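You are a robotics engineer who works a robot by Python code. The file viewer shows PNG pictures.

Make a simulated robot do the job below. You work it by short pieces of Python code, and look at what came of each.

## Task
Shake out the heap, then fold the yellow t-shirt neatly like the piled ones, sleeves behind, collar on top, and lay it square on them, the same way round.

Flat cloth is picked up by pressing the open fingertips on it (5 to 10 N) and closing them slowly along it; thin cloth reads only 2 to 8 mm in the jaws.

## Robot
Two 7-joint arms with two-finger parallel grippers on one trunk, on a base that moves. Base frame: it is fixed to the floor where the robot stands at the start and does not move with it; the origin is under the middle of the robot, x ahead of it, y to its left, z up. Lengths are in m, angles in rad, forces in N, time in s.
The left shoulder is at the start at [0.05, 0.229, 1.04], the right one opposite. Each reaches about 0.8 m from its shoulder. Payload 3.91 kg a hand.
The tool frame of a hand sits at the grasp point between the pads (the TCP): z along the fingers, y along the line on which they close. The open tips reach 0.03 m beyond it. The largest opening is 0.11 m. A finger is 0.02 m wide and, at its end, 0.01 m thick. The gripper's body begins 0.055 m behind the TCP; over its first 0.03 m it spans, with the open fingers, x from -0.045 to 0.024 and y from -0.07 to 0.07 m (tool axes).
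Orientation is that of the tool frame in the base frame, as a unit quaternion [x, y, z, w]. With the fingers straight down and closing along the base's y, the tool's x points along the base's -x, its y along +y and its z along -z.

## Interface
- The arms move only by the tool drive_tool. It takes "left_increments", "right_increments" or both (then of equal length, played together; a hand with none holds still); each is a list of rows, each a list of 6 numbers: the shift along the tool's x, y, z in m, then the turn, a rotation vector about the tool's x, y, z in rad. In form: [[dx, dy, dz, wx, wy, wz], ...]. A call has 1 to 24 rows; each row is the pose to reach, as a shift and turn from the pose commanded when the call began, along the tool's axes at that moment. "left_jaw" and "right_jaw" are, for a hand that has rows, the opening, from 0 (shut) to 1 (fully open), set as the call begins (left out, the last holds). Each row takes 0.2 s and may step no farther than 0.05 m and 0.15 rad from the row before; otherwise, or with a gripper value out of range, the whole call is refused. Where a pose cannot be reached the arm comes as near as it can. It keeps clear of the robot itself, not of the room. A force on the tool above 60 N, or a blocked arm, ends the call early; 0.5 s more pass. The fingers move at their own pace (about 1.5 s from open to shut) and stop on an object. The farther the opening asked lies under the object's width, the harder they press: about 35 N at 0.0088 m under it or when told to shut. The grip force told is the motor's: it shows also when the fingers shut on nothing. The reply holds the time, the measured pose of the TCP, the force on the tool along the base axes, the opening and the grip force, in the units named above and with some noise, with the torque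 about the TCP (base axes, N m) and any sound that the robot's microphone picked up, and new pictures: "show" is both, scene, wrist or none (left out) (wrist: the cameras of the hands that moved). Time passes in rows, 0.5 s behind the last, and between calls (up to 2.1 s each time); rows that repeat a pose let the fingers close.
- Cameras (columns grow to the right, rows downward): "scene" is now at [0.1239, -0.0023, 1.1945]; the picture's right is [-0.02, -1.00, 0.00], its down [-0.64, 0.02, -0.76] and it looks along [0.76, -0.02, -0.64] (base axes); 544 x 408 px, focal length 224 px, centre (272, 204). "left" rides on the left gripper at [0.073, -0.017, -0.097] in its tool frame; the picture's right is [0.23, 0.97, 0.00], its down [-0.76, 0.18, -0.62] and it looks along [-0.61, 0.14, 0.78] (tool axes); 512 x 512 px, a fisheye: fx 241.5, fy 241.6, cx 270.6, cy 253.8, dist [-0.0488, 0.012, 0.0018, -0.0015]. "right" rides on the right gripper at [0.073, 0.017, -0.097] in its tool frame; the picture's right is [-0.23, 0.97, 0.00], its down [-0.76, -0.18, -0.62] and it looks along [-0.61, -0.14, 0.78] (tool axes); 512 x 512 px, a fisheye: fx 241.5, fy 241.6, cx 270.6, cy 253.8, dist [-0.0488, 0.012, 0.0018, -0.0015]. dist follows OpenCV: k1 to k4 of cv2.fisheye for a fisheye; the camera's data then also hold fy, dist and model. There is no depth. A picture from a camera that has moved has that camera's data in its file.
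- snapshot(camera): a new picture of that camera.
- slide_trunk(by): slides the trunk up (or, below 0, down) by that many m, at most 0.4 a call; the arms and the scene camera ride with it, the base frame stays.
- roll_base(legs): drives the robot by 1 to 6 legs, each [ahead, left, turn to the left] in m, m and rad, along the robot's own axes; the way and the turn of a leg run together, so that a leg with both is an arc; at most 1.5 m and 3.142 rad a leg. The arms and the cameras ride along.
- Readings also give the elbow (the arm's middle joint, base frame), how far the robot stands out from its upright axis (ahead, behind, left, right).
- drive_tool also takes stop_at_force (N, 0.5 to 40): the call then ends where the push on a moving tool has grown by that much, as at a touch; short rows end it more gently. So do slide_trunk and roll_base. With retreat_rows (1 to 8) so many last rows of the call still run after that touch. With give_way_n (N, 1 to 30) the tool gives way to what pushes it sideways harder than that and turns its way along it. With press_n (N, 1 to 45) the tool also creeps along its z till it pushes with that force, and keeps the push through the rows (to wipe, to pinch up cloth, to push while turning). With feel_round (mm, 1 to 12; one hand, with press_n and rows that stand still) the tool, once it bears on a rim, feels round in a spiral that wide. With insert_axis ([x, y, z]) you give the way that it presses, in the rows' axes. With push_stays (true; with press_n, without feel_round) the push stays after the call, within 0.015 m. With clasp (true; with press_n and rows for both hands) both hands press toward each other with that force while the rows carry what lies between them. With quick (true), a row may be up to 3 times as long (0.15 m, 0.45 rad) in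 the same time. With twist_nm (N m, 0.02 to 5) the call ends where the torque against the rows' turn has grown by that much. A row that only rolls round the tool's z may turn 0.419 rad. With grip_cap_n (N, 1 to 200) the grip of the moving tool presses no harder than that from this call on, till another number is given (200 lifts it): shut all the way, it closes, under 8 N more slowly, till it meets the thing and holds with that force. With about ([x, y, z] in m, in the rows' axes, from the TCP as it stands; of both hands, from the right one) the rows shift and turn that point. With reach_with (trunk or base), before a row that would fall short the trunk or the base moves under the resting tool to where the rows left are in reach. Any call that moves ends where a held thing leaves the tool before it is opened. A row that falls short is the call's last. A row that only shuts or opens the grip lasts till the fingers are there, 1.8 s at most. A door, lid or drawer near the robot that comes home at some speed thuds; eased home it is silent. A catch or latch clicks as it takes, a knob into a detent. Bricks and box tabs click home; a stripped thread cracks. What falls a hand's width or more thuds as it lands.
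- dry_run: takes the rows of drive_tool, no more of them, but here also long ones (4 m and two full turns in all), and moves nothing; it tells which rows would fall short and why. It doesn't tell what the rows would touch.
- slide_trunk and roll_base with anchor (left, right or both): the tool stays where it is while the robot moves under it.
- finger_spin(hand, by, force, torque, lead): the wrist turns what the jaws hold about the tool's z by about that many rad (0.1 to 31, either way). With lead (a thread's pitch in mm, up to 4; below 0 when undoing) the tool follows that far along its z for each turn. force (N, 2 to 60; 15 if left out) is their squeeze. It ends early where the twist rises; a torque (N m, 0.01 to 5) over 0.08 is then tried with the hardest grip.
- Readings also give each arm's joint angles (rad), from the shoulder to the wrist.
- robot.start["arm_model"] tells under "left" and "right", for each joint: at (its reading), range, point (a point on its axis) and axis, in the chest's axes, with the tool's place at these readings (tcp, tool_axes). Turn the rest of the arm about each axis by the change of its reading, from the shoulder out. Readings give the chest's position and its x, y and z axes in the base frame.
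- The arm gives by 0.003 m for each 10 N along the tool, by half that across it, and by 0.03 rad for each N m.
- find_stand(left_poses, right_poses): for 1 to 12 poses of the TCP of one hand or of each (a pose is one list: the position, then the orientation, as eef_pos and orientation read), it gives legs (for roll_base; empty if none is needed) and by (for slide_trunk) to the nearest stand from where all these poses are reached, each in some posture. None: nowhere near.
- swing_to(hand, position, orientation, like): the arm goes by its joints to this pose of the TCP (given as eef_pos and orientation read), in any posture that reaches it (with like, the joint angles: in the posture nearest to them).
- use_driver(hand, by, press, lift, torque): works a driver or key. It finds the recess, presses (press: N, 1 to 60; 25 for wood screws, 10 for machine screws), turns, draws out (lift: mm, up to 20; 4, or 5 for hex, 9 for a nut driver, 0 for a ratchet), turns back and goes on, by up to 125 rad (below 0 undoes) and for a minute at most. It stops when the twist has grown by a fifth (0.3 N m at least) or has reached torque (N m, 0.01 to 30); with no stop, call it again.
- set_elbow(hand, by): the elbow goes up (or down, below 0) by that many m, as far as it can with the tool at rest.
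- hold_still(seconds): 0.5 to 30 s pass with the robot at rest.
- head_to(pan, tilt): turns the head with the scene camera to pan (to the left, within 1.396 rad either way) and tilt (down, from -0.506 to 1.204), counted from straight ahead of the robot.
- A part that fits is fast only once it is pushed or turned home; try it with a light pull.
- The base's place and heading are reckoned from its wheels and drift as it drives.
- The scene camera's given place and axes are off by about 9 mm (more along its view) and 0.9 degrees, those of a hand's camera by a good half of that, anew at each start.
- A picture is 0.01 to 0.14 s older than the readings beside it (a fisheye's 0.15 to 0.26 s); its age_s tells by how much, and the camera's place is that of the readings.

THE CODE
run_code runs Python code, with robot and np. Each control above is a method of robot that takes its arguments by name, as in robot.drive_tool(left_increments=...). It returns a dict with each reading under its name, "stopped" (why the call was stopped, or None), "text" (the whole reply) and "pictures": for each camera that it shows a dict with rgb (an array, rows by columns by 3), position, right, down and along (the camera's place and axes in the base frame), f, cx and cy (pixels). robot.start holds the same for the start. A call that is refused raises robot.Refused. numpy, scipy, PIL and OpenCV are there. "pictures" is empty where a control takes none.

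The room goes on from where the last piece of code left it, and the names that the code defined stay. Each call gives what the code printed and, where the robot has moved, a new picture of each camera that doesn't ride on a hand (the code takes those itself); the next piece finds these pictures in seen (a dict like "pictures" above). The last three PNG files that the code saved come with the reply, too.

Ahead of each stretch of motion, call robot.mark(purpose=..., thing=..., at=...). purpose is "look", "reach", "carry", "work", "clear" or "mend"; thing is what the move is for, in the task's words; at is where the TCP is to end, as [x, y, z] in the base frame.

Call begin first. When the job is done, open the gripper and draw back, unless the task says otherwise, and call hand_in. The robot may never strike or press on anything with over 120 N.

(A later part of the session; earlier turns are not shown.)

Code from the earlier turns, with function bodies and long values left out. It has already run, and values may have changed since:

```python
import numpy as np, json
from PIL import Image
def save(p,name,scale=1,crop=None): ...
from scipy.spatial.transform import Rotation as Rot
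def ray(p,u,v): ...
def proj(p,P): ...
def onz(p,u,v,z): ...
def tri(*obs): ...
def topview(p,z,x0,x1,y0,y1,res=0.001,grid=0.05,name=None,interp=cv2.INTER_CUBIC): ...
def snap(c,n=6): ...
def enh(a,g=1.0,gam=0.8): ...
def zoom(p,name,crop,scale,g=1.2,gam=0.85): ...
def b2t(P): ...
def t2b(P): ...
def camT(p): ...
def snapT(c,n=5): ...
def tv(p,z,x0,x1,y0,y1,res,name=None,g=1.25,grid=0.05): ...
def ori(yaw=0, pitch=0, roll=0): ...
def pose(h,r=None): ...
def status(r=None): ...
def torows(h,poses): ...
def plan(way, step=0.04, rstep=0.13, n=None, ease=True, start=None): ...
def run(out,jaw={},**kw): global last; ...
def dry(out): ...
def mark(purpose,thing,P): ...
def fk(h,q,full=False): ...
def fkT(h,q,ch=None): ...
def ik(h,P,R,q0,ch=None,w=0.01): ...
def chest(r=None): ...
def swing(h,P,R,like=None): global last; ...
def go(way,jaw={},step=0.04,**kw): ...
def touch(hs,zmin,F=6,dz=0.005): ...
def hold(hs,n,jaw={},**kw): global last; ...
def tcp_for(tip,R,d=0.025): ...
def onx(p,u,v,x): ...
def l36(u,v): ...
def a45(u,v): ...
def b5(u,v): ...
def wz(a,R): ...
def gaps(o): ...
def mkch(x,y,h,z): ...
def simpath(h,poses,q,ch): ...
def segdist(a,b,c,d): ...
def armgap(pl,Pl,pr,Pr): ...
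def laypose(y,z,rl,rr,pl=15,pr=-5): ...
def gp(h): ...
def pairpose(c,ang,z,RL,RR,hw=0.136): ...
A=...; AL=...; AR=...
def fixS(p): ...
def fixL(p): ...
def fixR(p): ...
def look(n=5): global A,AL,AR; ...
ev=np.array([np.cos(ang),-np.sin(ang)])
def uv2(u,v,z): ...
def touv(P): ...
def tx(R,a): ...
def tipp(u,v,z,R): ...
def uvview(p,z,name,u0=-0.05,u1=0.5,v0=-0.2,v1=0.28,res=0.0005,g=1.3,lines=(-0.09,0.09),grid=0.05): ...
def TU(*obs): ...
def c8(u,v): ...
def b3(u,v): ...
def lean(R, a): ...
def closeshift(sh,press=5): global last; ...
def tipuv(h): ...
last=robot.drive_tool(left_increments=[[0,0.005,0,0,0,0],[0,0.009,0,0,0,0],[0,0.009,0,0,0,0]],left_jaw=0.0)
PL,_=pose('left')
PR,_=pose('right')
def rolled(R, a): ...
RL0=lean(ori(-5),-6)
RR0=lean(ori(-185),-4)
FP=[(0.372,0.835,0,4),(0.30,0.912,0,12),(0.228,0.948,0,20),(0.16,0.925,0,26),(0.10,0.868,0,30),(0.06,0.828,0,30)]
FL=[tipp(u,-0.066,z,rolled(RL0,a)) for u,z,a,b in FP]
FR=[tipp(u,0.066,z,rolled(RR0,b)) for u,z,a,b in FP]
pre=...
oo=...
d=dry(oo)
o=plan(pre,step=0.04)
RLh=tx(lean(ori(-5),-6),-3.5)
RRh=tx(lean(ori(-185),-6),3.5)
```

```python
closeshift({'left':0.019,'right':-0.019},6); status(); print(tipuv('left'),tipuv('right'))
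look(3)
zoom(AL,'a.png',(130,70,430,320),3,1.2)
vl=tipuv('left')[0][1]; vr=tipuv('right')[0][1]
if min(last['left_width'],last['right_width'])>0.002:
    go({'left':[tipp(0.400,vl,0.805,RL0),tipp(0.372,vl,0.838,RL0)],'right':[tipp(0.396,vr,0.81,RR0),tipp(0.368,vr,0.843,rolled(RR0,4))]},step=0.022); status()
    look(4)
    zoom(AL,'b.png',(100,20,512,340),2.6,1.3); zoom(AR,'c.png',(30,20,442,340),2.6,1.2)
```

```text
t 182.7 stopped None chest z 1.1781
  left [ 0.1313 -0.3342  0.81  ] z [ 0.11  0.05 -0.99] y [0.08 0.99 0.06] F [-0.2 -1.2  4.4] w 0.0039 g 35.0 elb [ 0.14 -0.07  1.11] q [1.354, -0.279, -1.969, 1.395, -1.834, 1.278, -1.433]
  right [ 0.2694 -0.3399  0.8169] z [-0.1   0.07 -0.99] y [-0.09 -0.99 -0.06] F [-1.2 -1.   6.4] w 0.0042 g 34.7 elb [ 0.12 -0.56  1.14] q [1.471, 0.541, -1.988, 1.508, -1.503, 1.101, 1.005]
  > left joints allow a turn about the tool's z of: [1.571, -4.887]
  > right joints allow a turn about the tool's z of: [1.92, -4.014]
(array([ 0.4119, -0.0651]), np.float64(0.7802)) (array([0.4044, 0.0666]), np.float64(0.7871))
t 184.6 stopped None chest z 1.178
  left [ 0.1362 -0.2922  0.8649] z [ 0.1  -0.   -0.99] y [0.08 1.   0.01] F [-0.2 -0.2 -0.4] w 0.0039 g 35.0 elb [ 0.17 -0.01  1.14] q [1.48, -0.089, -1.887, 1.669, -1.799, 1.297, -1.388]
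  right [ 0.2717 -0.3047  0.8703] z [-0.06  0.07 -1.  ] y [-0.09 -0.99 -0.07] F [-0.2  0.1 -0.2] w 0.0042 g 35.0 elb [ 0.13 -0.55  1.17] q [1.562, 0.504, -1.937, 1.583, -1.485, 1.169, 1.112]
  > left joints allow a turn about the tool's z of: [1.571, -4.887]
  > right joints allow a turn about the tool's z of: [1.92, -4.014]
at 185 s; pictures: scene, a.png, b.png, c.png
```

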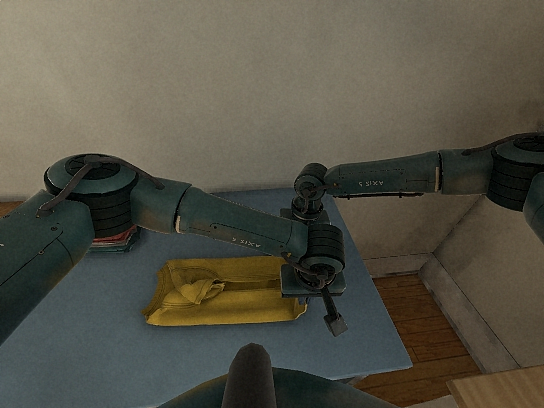

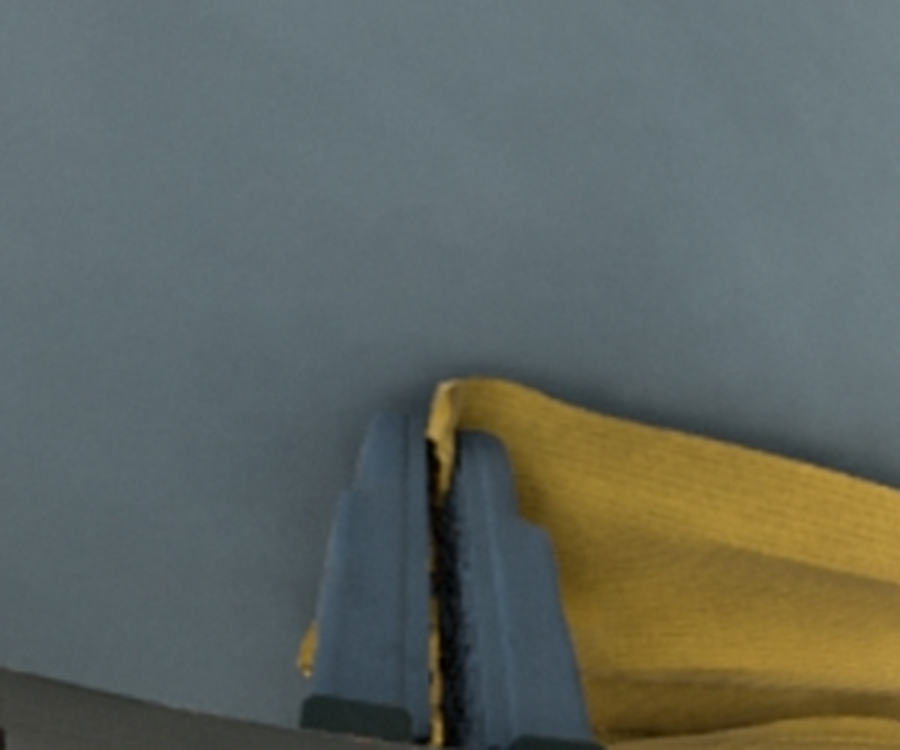

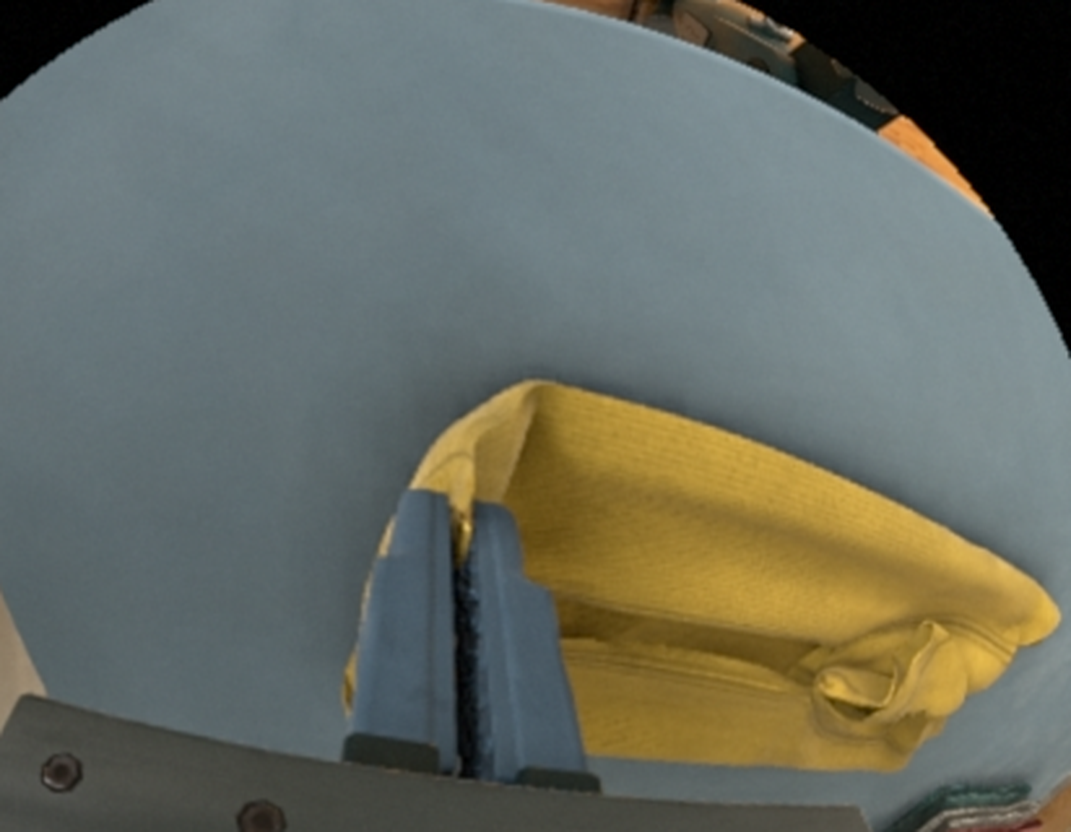

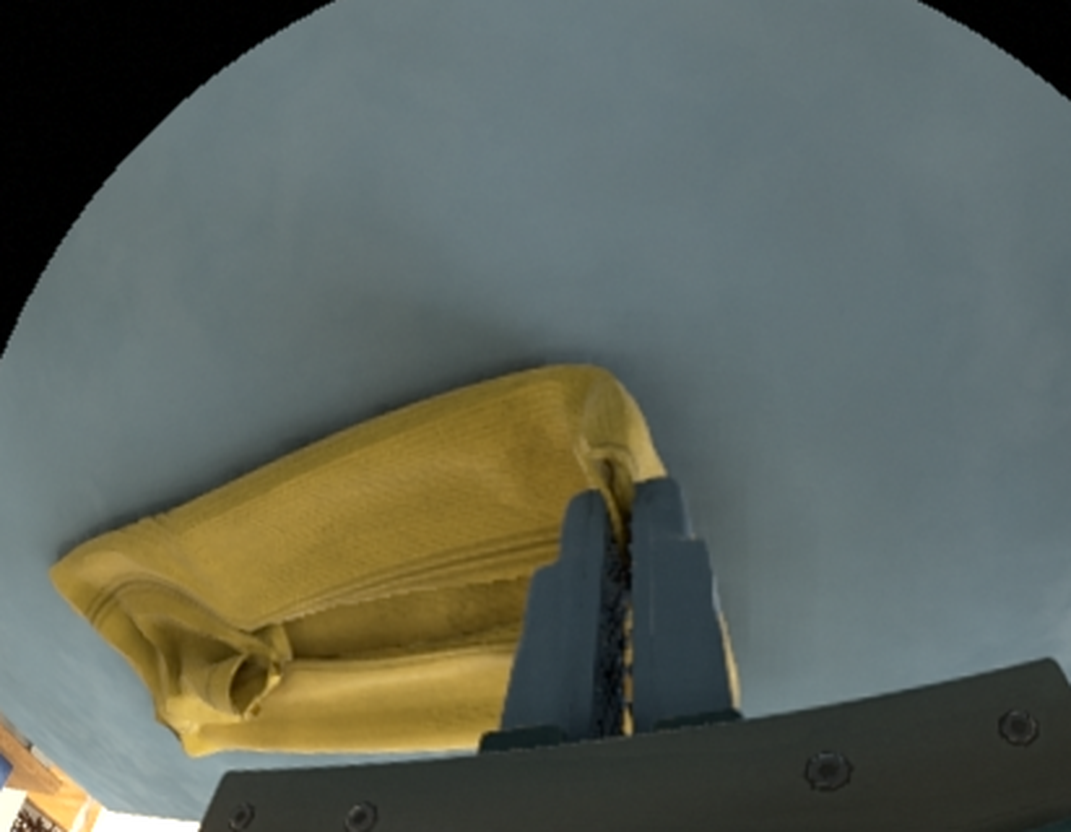

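```python
FP=[(0.30,0.912,0,11,0.0),(0.228,0.948,-2,18,-0.002),(0.16,0.928,-4,24,-0.004),(0.10,0.875,-6,27,-0.006),(0.062,0.835,-8,28,-0.007)]
FL=[tipp(u,vl+dv,z,rolled(RL0,a)) for u,z,a,b,dv in FP]; FR=[tipp(u-0.002,vr+dv,z+0.005,rolled(RR0,b)) for u,z,a,b,dv in FP]
o=plan({'left':FL,'right':FR},step=0.03); d=dry(o)
if 'every row' in d['text']:
    run(o); status()
    look()
    uvview(AL,0.79,'a.png',g=1.3,v0=-0.15,v1=0.15,u0=-0.05,u1=0.3,res=0.00035,grid=0.02,lines=()); uvview(AR,0.79,'b.png',v0=-0.15,v1=0.15,u0=-0.05,u1=0.3,res=0.00035,grid=0.02,lines=()); zoom(A,'c.png',(110,200,320,350),5,1.7)
```

```text
dry(14 rows): every row is in reach
t 187.9 stopped None chest z 1.1771
  left [0.1597 0.0203 0.8636] z [ 0.09 -0.15 -0.99] y [ 0.09  0.99 -0.14] F [-0.2 -0.1 -0.6] w 0.0039 g 34.8 elb [0.03 0.3  1.16] q [1.485, 1.08, -1.955, 2.215, -1.93, 1.066, -1.991]
  right [ 0.293  -0.0092  0.8664] z [-0.02  0.47 -0.88] y [-0.08 -0.88 -0.47] F [-0.  -0.6  0.2] w 0.0042 g 35.6 elb [ 0.15 -0.35  1.11] q [1.346, -0.164, -1.742, 0.925, -1.372, 0.918, 1.04]
  > left joints allow a turn about the tool's z of: [1.047, -5.061]
  > right joints allow a turn about the tool's z of: [1.92, -4.014]
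at 188 s; pictures: scene, a.png, b.png, c.png
```

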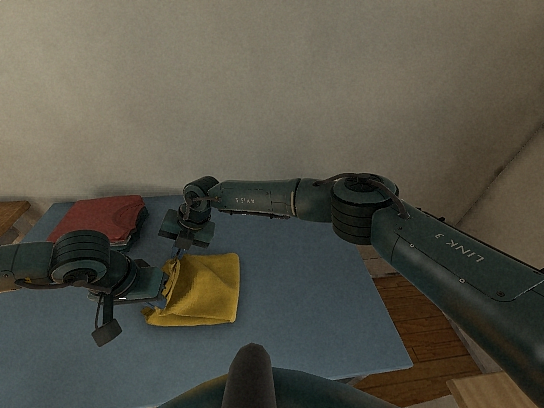

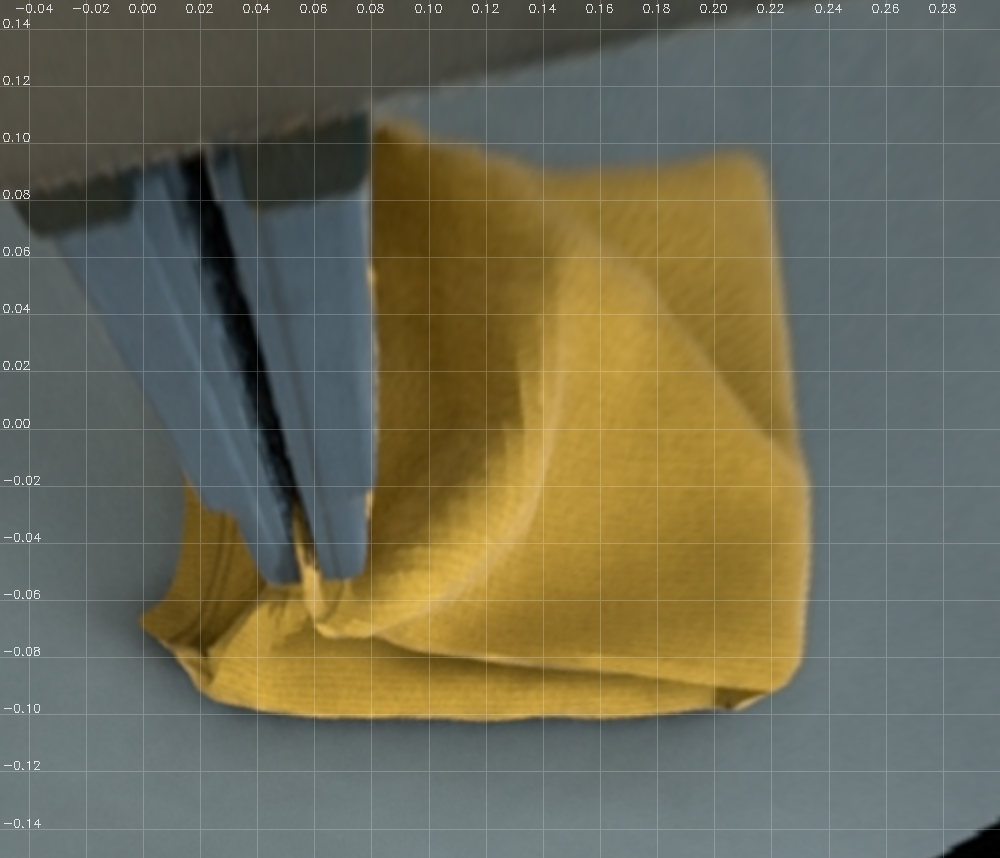

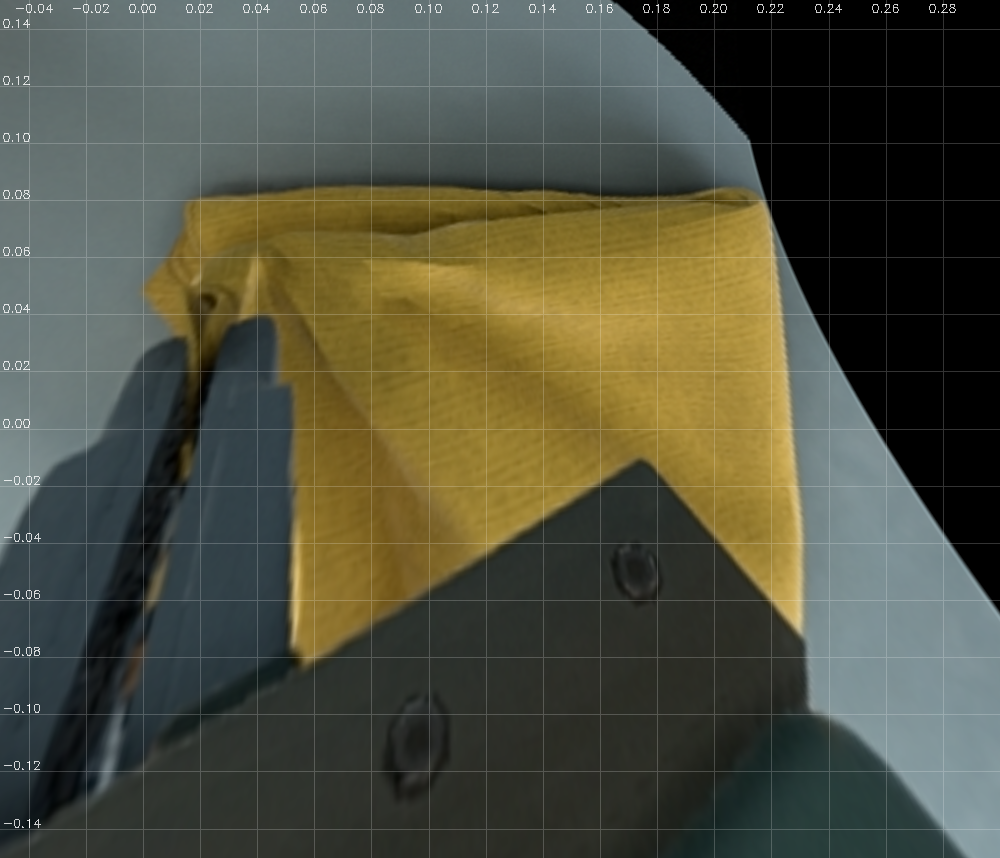

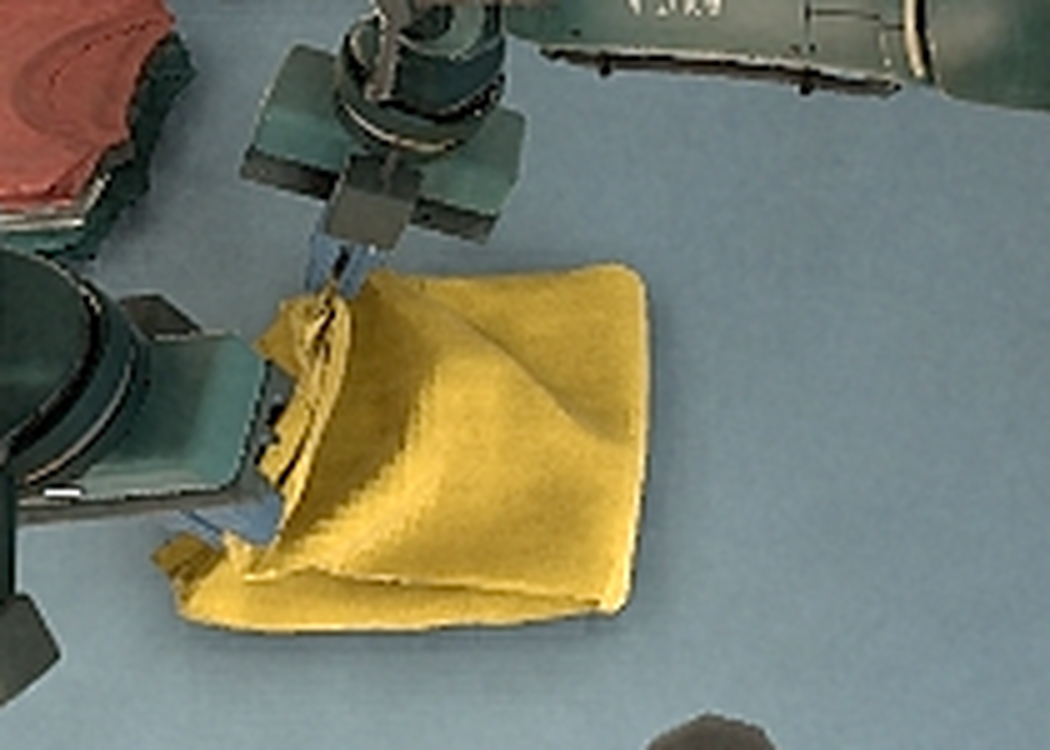

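```python
o=plan({'left':[tipp(0.052,vl-0.012,0.812,rolled(RL0,-10)),tipp(0.049,vl-0.012,0.795,rolled(RL0,-12))],'right':[tipp(0.050,vr-0.011,0.819,rolled(RR0,25)),tipp(0.047,vr-0.011,0.803,rolled(RR0,22))]},step=0.014); d=dry(o)
o2=plan({'left':[tipp(0.03,vl-0.012,0.803,rolled(RL0,-12)),tipp(0.005,vl-0.012,0.825,rolled(RL0,-10)),tipp(0.01,vl-0.012,0.90,rolled(RL0,0))],'right':[tipp(0.028,vr-0.011,0.812,rolled(RR0,25)),tipp(0.005,vr-0.011,0.834,rolled(RR0,30)),tipp(0.06,vr,0.91,rolled(RR0,22))]},step=0.025,start={h:o[h][-1] for h in o}); d2=dry({h:o[h]+o2[h] for h in o})
if 'every row' in d['text'] and 'every row' in d2['text']:
    run(o); status()
    mark('clear','the hem of the yellow t-shirt',uv2(0.01,-0.077,0.93))
    hold(['left','right'],1,jaw={'left':0.22,'right':0.22})
    run(o2); status()
    look()
    uvview(AL,0.79,'a.png',g=1.3,v0=-0.15,v1=0.15,u0=-0.05,u1=0.3,res=0.00035,grid=0.02,lines=()); uvview(AR,0.79,'b.png',v0=-0.15,v1=0.15,u0=-0.05,u1=0.3,res=0.00035,grid=0.02,lines=()); zoom(A,'c.png',(110,200,320,350),5,1.7)
```

```text
dry(4 rows): every row is in reach
dry(12 rows): every row is in reach
t 191.4 stopped None chest z 1.1791
  left [0.155  0.0368 0.824 ] z [ 0.09 -0.22 -0.97] y [ 0.09  0.97 -0.21] F [-0.1 -0.2  0.5] w 0.0039 g 35.4 elb [0.01 0.31 1.14] q [1.4, 1.131, -2.012, 2.142, -1.97, 0.888, -2.084]
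  right [0.2918 0.0072 0.832 ] z [-0.03  0.38 -0.92] y [-0.08 -0.92 -0.38] F [0.3 0.1 1.4] w 0.0042 g 34.6 elb [ 0.13 -0.3   1.09] q [1.279, -0.339, -1.78, 0.649, -1.374, 0.984, 0.963]
  > left joints allow a turn about the tool's z of: [1.047, -5.236]
  > right joints allow a turn about the tool's z of: [2.094, -3.84]
t 194.9 stopped None chest z 1.1799
  left [0.159  0.0687 0.9313] z [ 0.1  -0.01 -0.99] y [ 0.09  1.   -0.  ] F [-0.1 -0.1 -0.4] w 0.0238 g 0.1 elb [-0.01  0.32  1.18] q [1.665, 1.216, -1.909, 2.299, -1.801, 1.307, -2.098]
  right [ 0.3001 -0.0061  0.9378] z [-0.03  0.38 -0.93] y [-0.09 -0.92 -0.37] F [ 0.1 -0.1 -0.1] w 0.0241 g 0.0 elb [ 0.15 -0.33  1.16] q [1.494, -0.222, -1.705, 0.887, -1.328, 1.108, 1.107]
  > left joints allow a turn about the tool's z of: [0.873, -5.061]
  > right joints allow a turn about the tool's z of: [1.92, -4.014]
at 195 s; pictures: scene, a.png, b.png, c.png
```

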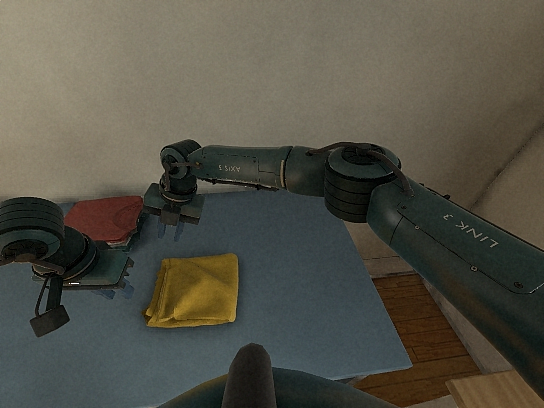

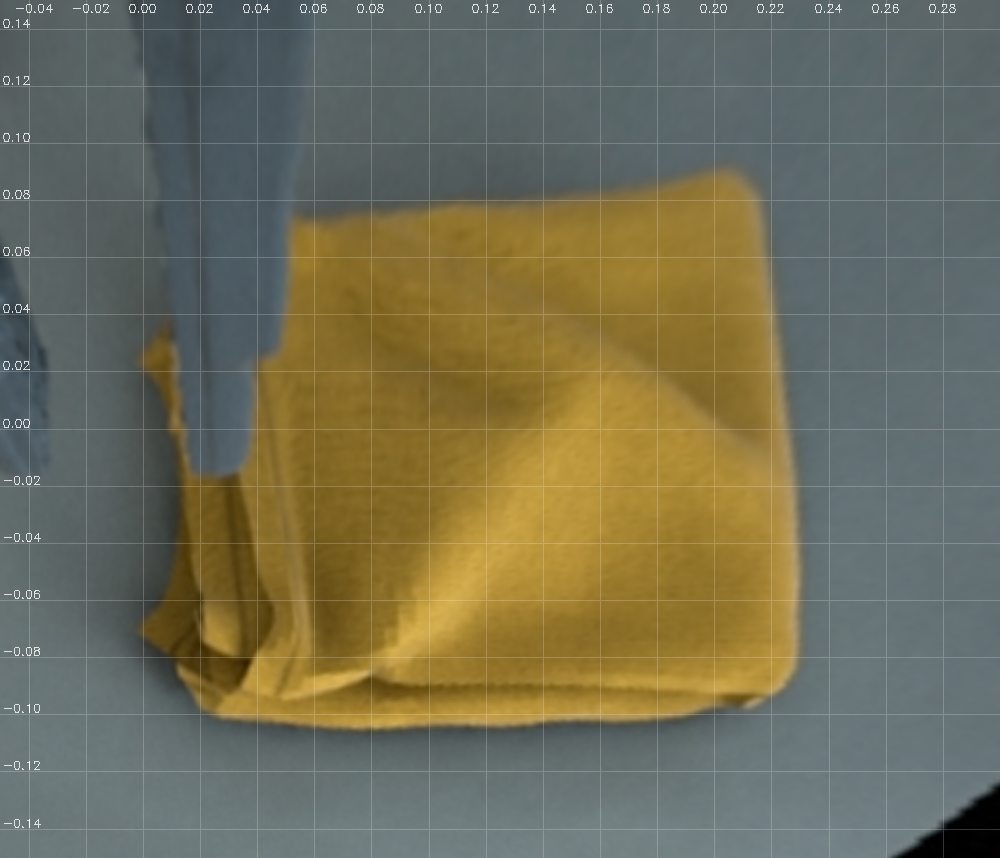

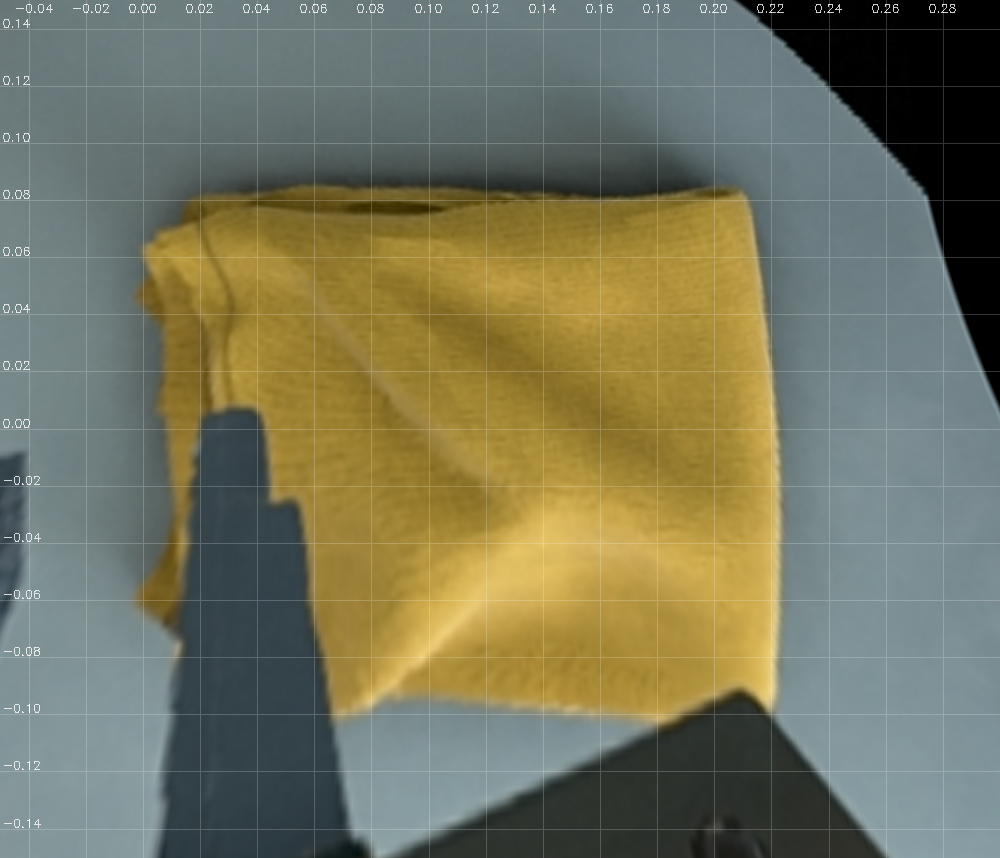

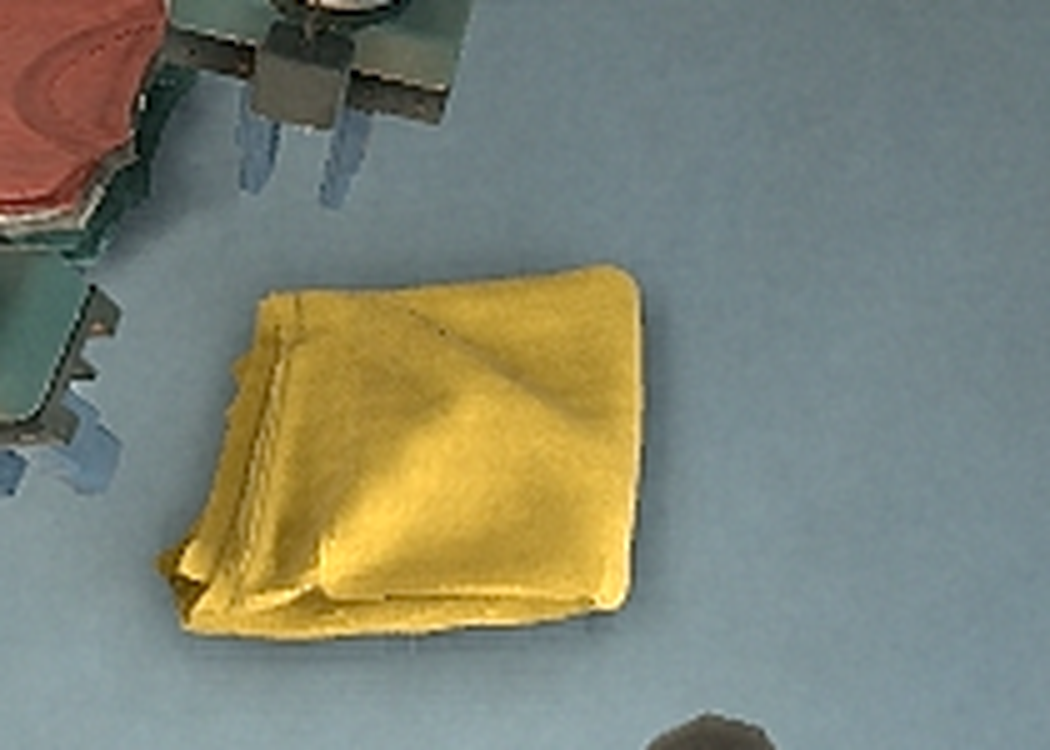

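```python
def evalarr(far,ch,pf,pn,verbose=True):
    near='right' if far=='left' else 'left'
    seq=[(0.30,0.165,0.035,0.78,0,0),(0.33,0.195,0.0,1.03,0,0),(0.523,0.393,0.36,1.07,1,1),(0.523,0.393,0.27,0.96,0.6,0.6),(0.523,0.393,0.19,0.86,0.2,0.2)]
    res={}
    for h in('left','right'):
        ps=[]
        for xf,xn,y,z,k,_ in seq:
            roll=(25*k+5*(k>0)) if h=='right' else (-5*(k>0) if far=='left' else -20*(k>0))
            R=ori(180 if far=='left' else -180,pf,roll) if h==far else ori(0,pn,roll)
            ps.append((tcp_for((xf if h==far else xn,y,z),R,0.03),R))
        q0=np.array([1.6,0.6,-1.9,1.8,-1.6,1.0,(1.0 if h==far else -2.0)])
        res[h]=(ps,simpath(h,ps,q0,ch))
    for i in range(len(seq)):
        a=res['left'][1][i];b=res['right'][1][i]
        print(a[0].round(2),round(a[1],3),b[0].round(2),round(b[1],3),round(armgap(a[2],res['left'][0][i][0],b[2],res['right'][0][i][0]),3))
print('A'); evalarr('left',mkch(-0.165,0.14,0,1.18),25,25)
print('A low'); evalarr('left',mkch(-0.165,0.14,0,1.12),20,20)
print('B'); evalarr('right',mkch(-0.165,0.21,0,1.18),25,25)
print('B low'); evalarr('right',mkch(-0.165,0.21,0,1.12),25,25)
```

```text
A
[ 1.37 -0.15 -2.02  1.33 -2.16  1.16  1.75] 0.001 [ 1.22  0.57 -2.06  2.24 -2.67  1.42 -1.19] 0.001 0.122
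[ 1.76 -0.17 -1.63  1.29 -1.8   1.49  1.48] 0.0 [ 1.74  0.81 -1.52  2.47 -1.8   1.62 -1.5 ] 0.001 0.121
[ 1.7   0.52 -1.51  1.02 -1.67  1.31  0.49] 0.001 [ 1.62 -0.16 -1.42  1.04 -1.79  1.08 -2.02] 0.002 0.12
[ 1.54  0.36 -1.58  1.02 -1.8   1.14  0.7 ] 0.0 [ 1.5   0.05 -1.59  1.31 -1.95  1.07 -1.87] 0.0 0.119
[ 1.38  0.1  -1.64  0.76 -1.88  0.99  0.76] 0.0 [ 1.4   0.16 -1.73  1.38 -2.1   1.07 -1.79] 0.0 0.117
A low
[ 1.53 -0.13 -1.96  1.39 -1.92  1.19  1.66] 0.001 [ 1.43  0.59 -2.    2.34 -2.36  1.41 -1.23] 0.001 0.127
[ 1.89 -0.2  -1.59  1.14 -1.59  1.55  1.34] 0.001 [ 1.91  0.8  -1.45  2.33 -1.49  1.66 -1.61] 0.001 0.122
[ 1.83  0.38 -1.54  0.73 -1.55  1.48  0.35] 0.001 [ 1.77 -0.22 -1.4   0.85 -1.54  1.17 -2.13] 0.002 0.124
[ 1.66  0.29 -1.59  0.87 -1.63  1.29  0.58] 0.0 [ 1.65  0.03 -1.58  1.22 -1.68  1.14 -1.97] 0.0 0.123
[ 1.5   0.06 -1.65  0.69 -1.7   1.13  0.65] 0.0 [ 1.56  0.15 -1.74  1.36 -1.83  1.12 -1.88] 0.0 0.115
B
[ 1.25 -0.38 -2.    1.42 -2.25  1.41 -1.12] 0.001 [ 1.34  0.75 -1.98  1.92 -2.44  1.05  1.53] 0.001 0.122
[ 1.79 -0.38 -1.57  1.44 -1.79  1.61 -1.32] 0.035 [ 1.79  0.94 -1.66  2.03 -1.81  1.39  1.12] 0.001 0.109
[ 1.59  0.82 -1.36  1.72 -1.63  1.26 -2.31] 0.001 [ 1.66 -0.36 -1.33  0.18 -1.49  1.05  0.37] 0.042 0.127
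[ 1.42  0.61 -1.47  1.7  -1.91  1.09 -2.09] 0.0 [ 1.49 -0.06 -1.52  0.64 -1.65  0.99  0.61] 0.001 0.124
[ 1.26  0.36 -1.56  1.5  -2.13  0.96 -1.96] 0.0 [ 1.38  0.05 -1.65  0.71 -1.79  0.92  0.7 ] 0.0 0.12
B low
[ 1.43 -0.38 -1.93  1.54 -2.1   1.45 -1.09] 0.001 [ 1.5   0.79 -1.97  2.03 -2.3   1.12  1.49] 0.001 0.122
[ 2.02 -0.38 -1.56  1.38 -1.56  1.57 -1.38] 0.024 [ 1.92  0.91 -1.63  1.98 -1.67  1.47  1.07] 0.001 0.105
[ 1.79  0.8  -1.43  1.65 -1.49  1.31 -2.33] 0.001 [ 1.76 -0.37 -1.36  0.16 -1.42  1.11  0.39] 0.075 0.125
[ 1.61  0.62 -1.54  1.7  -1.75  1.11 -2.08] 0.0 [ 1.61 -0.06 -1.54  0.64 -1.56  1.07  0.62] 0.001 0.124
[ 1.45  0.38 -1.63  1.56 -1.98  0.98 -1.92] 0.0 [ 1.5   0.1  -1.69  0.81 -1.71  0.99  0.74] 0.0 0.12
at 195 s; pictures: none, as the robot has not moved
```

```python
import inspect
status()
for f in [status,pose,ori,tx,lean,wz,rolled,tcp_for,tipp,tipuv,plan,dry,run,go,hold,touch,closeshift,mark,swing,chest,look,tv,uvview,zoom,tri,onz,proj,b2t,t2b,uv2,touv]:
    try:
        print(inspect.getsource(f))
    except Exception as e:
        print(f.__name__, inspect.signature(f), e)
```

```text
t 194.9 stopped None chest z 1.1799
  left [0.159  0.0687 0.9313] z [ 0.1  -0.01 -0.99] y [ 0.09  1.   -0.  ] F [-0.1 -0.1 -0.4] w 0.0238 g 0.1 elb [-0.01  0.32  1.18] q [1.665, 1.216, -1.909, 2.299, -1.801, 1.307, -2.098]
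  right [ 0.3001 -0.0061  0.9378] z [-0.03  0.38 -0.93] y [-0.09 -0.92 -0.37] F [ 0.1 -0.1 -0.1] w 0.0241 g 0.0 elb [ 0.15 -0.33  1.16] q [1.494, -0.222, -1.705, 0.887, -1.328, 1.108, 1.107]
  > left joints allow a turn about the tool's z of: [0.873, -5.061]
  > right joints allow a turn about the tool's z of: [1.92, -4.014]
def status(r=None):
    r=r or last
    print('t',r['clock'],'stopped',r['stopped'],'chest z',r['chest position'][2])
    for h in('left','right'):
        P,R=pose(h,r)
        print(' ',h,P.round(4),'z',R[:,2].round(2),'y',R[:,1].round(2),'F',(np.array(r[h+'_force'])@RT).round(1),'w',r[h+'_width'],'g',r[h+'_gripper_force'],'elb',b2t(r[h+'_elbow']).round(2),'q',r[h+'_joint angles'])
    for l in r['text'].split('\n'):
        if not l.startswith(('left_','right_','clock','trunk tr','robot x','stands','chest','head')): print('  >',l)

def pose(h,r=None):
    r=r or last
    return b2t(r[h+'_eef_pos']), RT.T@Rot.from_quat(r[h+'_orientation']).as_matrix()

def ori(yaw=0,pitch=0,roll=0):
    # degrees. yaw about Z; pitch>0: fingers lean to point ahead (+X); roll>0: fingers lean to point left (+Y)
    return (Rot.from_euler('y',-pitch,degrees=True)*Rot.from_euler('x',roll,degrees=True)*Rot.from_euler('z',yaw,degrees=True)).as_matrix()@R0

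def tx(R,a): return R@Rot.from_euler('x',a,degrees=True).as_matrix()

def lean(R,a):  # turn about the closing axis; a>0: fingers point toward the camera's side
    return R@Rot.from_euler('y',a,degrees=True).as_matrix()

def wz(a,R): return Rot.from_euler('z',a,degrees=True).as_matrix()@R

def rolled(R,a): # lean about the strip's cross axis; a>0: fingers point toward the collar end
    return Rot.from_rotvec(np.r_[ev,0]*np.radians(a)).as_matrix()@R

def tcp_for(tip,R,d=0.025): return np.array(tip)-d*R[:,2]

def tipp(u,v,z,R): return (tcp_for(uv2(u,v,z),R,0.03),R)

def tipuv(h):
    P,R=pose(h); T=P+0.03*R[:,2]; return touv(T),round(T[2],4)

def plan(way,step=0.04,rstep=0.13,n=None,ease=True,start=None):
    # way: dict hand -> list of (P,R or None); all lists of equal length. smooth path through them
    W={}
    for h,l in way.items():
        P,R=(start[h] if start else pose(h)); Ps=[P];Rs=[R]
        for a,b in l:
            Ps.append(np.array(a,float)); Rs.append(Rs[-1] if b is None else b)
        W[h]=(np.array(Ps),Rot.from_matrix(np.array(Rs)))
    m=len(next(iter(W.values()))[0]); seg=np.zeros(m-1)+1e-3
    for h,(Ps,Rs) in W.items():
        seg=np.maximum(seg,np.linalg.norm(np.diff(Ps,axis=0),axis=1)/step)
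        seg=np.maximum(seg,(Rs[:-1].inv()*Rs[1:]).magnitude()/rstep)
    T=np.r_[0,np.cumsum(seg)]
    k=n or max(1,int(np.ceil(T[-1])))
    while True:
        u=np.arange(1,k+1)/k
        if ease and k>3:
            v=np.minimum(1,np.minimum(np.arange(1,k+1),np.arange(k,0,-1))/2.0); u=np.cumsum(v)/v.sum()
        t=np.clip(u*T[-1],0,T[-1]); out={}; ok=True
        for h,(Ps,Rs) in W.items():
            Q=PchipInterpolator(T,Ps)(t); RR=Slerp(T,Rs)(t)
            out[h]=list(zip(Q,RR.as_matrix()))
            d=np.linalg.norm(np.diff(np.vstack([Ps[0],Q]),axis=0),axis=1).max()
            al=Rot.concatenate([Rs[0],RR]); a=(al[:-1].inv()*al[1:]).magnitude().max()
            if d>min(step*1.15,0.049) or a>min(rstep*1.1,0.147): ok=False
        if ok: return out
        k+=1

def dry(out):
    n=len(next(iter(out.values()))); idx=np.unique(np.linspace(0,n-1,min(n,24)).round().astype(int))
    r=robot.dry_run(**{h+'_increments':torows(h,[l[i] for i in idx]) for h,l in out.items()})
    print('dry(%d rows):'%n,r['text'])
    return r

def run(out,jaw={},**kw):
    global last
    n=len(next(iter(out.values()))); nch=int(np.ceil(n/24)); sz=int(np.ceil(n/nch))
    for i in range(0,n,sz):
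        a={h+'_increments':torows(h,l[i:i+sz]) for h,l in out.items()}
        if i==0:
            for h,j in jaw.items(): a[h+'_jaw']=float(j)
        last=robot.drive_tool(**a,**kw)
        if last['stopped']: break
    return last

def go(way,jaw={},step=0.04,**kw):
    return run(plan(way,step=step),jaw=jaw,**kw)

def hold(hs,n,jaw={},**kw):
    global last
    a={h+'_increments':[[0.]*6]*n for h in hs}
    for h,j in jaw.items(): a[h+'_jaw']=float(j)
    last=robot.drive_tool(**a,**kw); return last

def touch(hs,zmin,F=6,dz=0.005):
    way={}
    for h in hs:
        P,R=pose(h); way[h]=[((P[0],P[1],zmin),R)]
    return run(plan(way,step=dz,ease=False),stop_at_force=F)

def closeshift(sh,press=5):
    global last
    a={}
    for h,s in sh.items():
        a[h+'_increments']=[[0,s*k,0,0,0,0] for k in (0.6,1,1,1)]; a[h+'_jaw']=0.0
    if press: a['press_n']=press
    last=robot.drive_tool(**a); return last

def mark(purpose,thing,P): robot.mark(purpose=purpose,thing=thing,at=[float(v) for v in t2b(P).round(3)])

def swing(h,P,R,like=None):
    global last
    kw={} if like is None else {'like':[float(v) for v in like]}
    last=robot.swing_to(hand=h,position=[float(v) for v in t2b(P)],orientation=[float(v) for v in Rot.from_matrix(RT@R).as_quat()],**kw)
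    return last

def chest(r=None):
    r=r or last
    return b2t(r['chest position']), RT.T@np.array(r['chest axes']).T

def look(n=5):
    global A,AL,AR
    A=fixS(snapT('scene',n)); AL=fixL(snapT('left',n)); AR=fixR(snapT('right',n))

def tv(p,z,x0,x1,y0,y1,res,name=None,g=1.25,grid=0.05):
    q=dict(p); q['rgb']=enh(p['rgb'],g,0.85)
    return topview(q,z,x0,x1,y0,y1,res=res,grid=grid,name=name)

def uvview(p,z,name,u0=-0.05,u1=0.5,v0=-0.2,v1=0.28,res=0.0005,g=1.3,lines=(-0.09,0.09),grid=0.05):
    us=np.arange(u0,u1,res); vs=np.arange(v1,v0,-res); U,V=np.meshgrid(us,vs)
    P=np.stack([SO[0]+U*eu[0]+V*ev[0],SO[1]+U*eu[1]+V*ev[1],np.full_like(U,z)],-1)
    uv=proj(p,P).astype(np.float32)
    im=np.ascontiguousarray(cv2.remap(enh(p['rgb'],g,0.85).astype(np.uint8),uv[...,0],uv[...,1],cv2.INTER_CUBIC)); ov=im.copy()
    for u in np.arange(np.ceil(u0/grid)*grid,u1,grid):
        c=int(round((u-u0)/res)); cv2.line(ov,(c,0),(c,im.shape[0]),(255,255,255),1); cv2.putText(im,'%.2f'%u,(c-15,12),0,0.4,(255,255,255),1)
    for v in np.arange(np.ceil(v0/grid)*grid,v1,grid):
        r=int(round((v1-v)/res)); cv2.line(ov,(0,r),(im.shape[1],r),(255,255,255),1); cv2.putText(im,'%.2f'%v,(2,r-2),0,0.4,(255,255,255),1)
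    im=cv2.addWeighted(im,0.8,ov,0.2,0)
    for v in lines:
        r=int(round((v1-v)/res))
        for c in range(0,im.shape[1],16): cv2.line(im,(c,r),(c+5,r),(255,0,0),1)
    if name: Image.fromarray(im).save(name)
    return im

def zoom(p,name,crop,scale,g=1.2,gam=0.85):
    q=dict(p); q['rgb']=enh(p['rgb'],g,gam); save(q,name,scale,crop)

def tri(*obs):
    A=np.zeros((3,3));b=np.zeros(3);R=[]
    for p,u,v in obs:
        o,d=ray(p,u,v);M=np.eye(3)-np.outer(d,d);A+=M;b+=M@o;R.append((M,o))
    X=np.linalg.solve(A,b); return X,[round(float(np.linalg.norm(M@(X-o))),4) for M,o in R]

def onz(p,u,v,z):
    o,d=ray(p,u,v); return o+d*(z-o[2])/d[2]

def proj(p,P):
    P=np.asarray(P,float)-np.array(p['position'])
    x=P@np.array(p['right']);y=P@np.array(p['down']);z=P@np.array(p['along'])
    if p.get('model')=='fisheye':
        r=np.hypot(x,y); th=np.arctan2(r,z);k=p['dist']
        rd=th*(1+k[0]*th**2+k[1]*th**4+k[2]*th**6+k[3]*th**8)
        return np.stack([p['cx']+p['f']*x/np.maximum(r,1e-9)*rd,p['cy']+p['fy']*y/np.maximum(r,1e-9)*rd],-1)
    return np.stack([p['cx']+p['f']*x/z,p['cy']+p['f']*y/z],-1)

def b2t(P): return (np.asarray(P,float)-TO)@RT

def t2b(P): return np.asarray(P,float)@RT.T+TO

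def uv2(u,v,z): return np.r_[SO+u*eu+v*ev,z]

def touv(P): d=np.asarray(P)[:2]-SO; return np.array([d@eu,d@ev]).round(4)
at 195 s; pictures: none, as the robot has not moved
```

```python
look()
zoom(A,'a.png',(0,0,544,408),2)
zoom(AL,'b.png',(0,0,512,512),2)
zoom(AR,'c.png',(0,0,512,512),2)
```

```text
at 195 s; pictures: a.png, b.png, c.png
```

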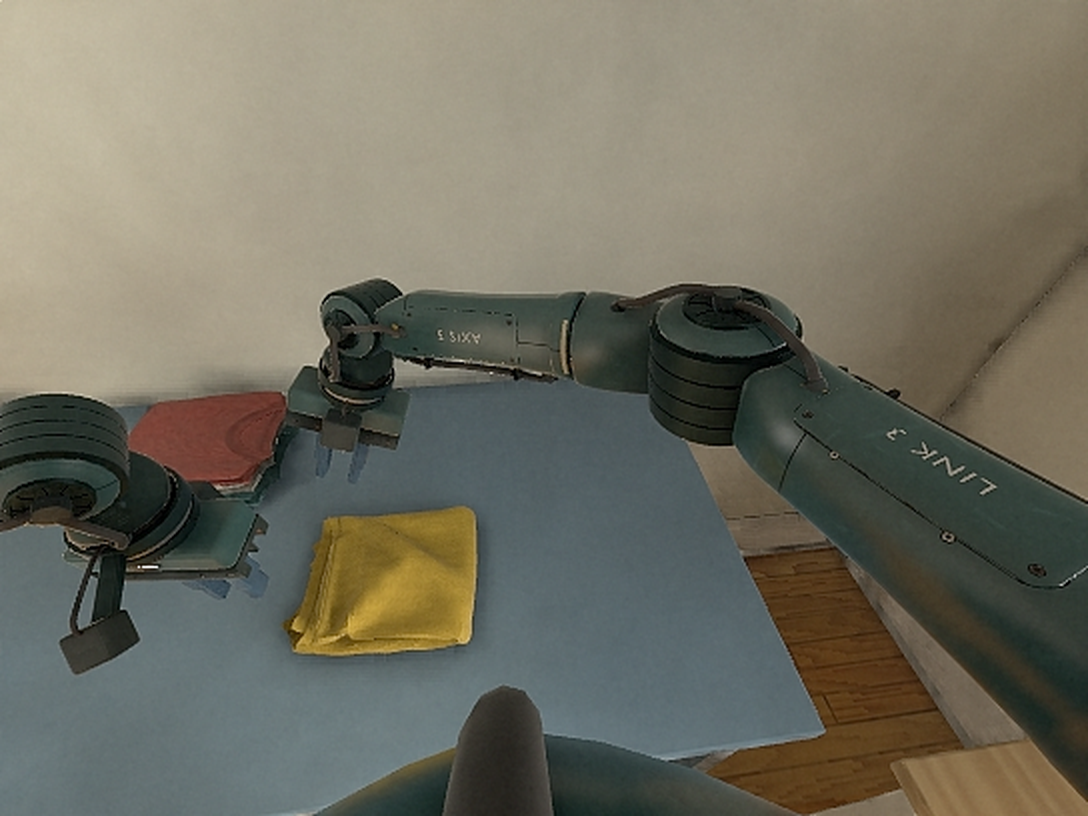

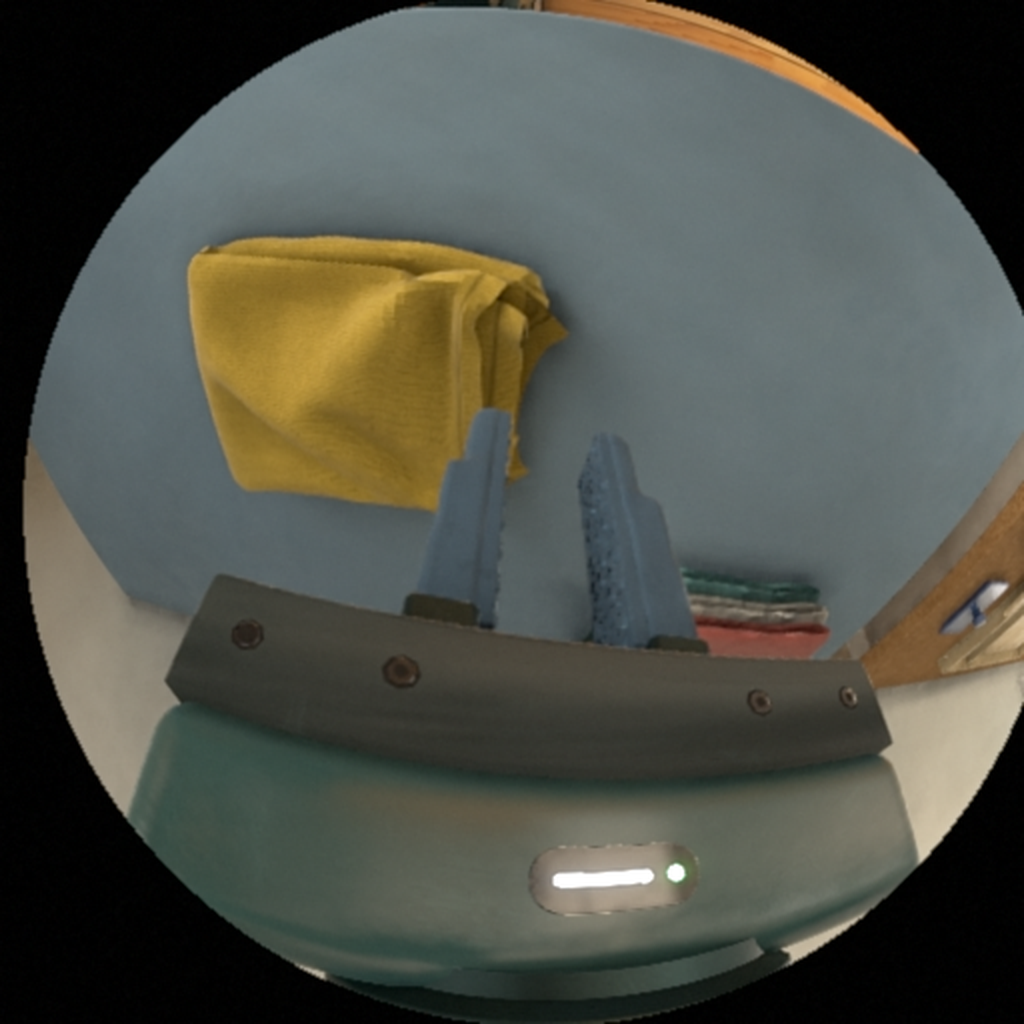

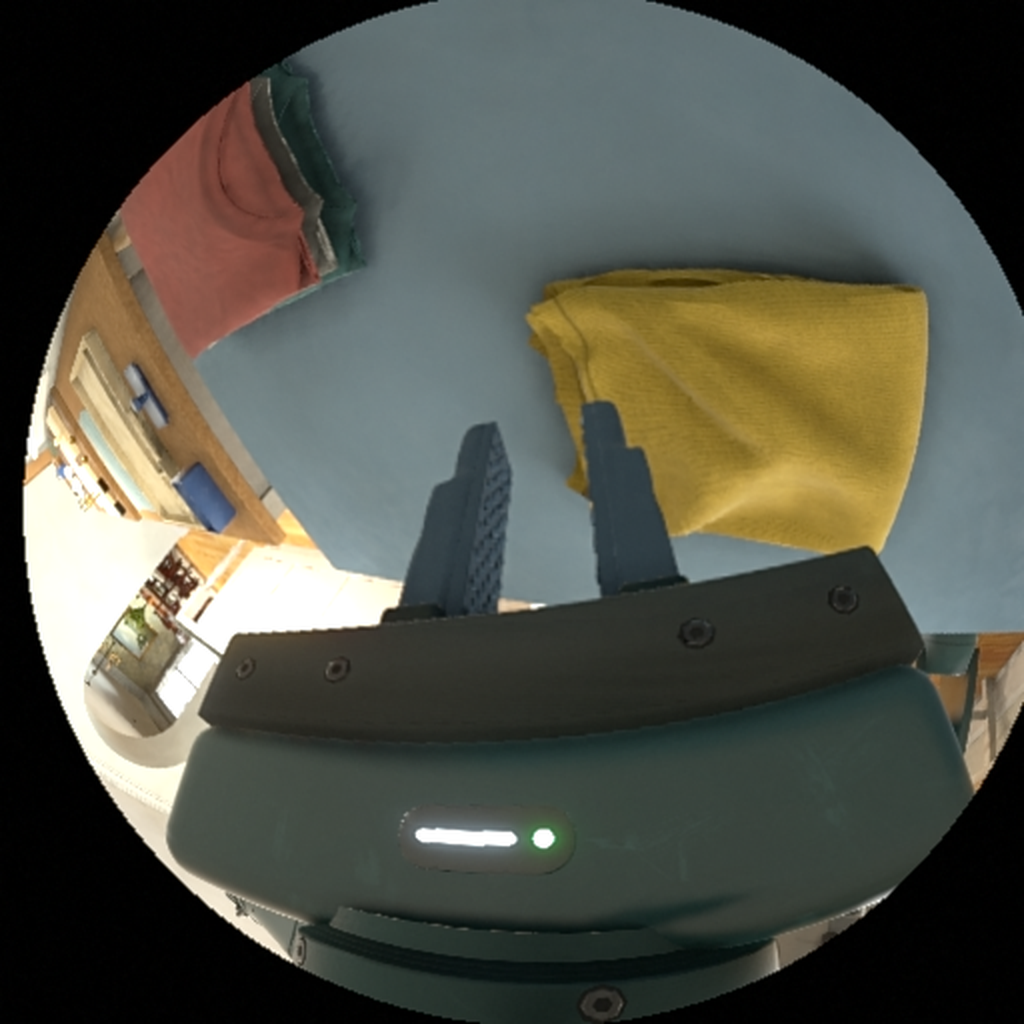

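```python
print(last['text'])
a=uvview(AL,0.79,None,u0=-0.05,u1=0.26,v0=-0.14,v1=0.13,res=0.0005)
b=uvview(AR,0.79,None,u0=-0.05,u1=0.26,v0=-0.14,v1=0.13,res=0.0005)
Image.fromarray(np.hstack([a,b])).save('a.png')
zoom(AL,'b.png',(180,100,310,270),6)
zoom(AR,'c.png',(245,120,375,280),6)
```

```text
clock: 194.9
left_eef_pos: [0.6368, -0.3733, 0.9313]
left_orientation: [0.111, 0.993, -0.007, 0.05]
left_force: [-0.1, -0.1, -0.4]
left_wrist_torque: [0.0, -0.03, 0.01]
left_width: 0.0238
left_gripper_force: 0.1
left_joint angles: [1.665, 1.216, -1.909, 2.299, -1.801, 1.307, -2.098]
left_elbow: [0.506, -0.097, 1.185]
right_eef_pos: [0.7666, -0.4664, 0.9378]
right_orientation: [0.975, -0.106, -0.01, -0.193]
right_force: [0.1, -0.1, -0.1]
right_wrist_torque: [0.01, 0.02, 0.0]
right_width: 0.0241
right_gripper_force: 0.0
right_joint angles: [1.494, -0.222, -1.705, 0.887, -1.328, 1.108, 1.107]
right_elbow: [0.5749, -0.7701, 1.1551]
left joints allow a turn about the tool's z of: [0.873, -5.061]
right joints allow a turn about the tool's z of: [1.92, -4.014]
trunk travel left (down, up): [-0.398, 0.105]
robot x, y, heading: [0.2542, -0.58, -0.159]
stands out: [0.59, 0.3, 0.58, 0.3]
chest position: [0.254, -0.5774, 1.1799]
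chest axes: [[0.9883, -0.1524, 0.0], [0.1524, 0.9883, 0.0], [0.0, 0.0, 1.0]]
head pan, tilt: [-0.099, 0.75]
at 195 s; pictures: a.png, b.png, c.png
```

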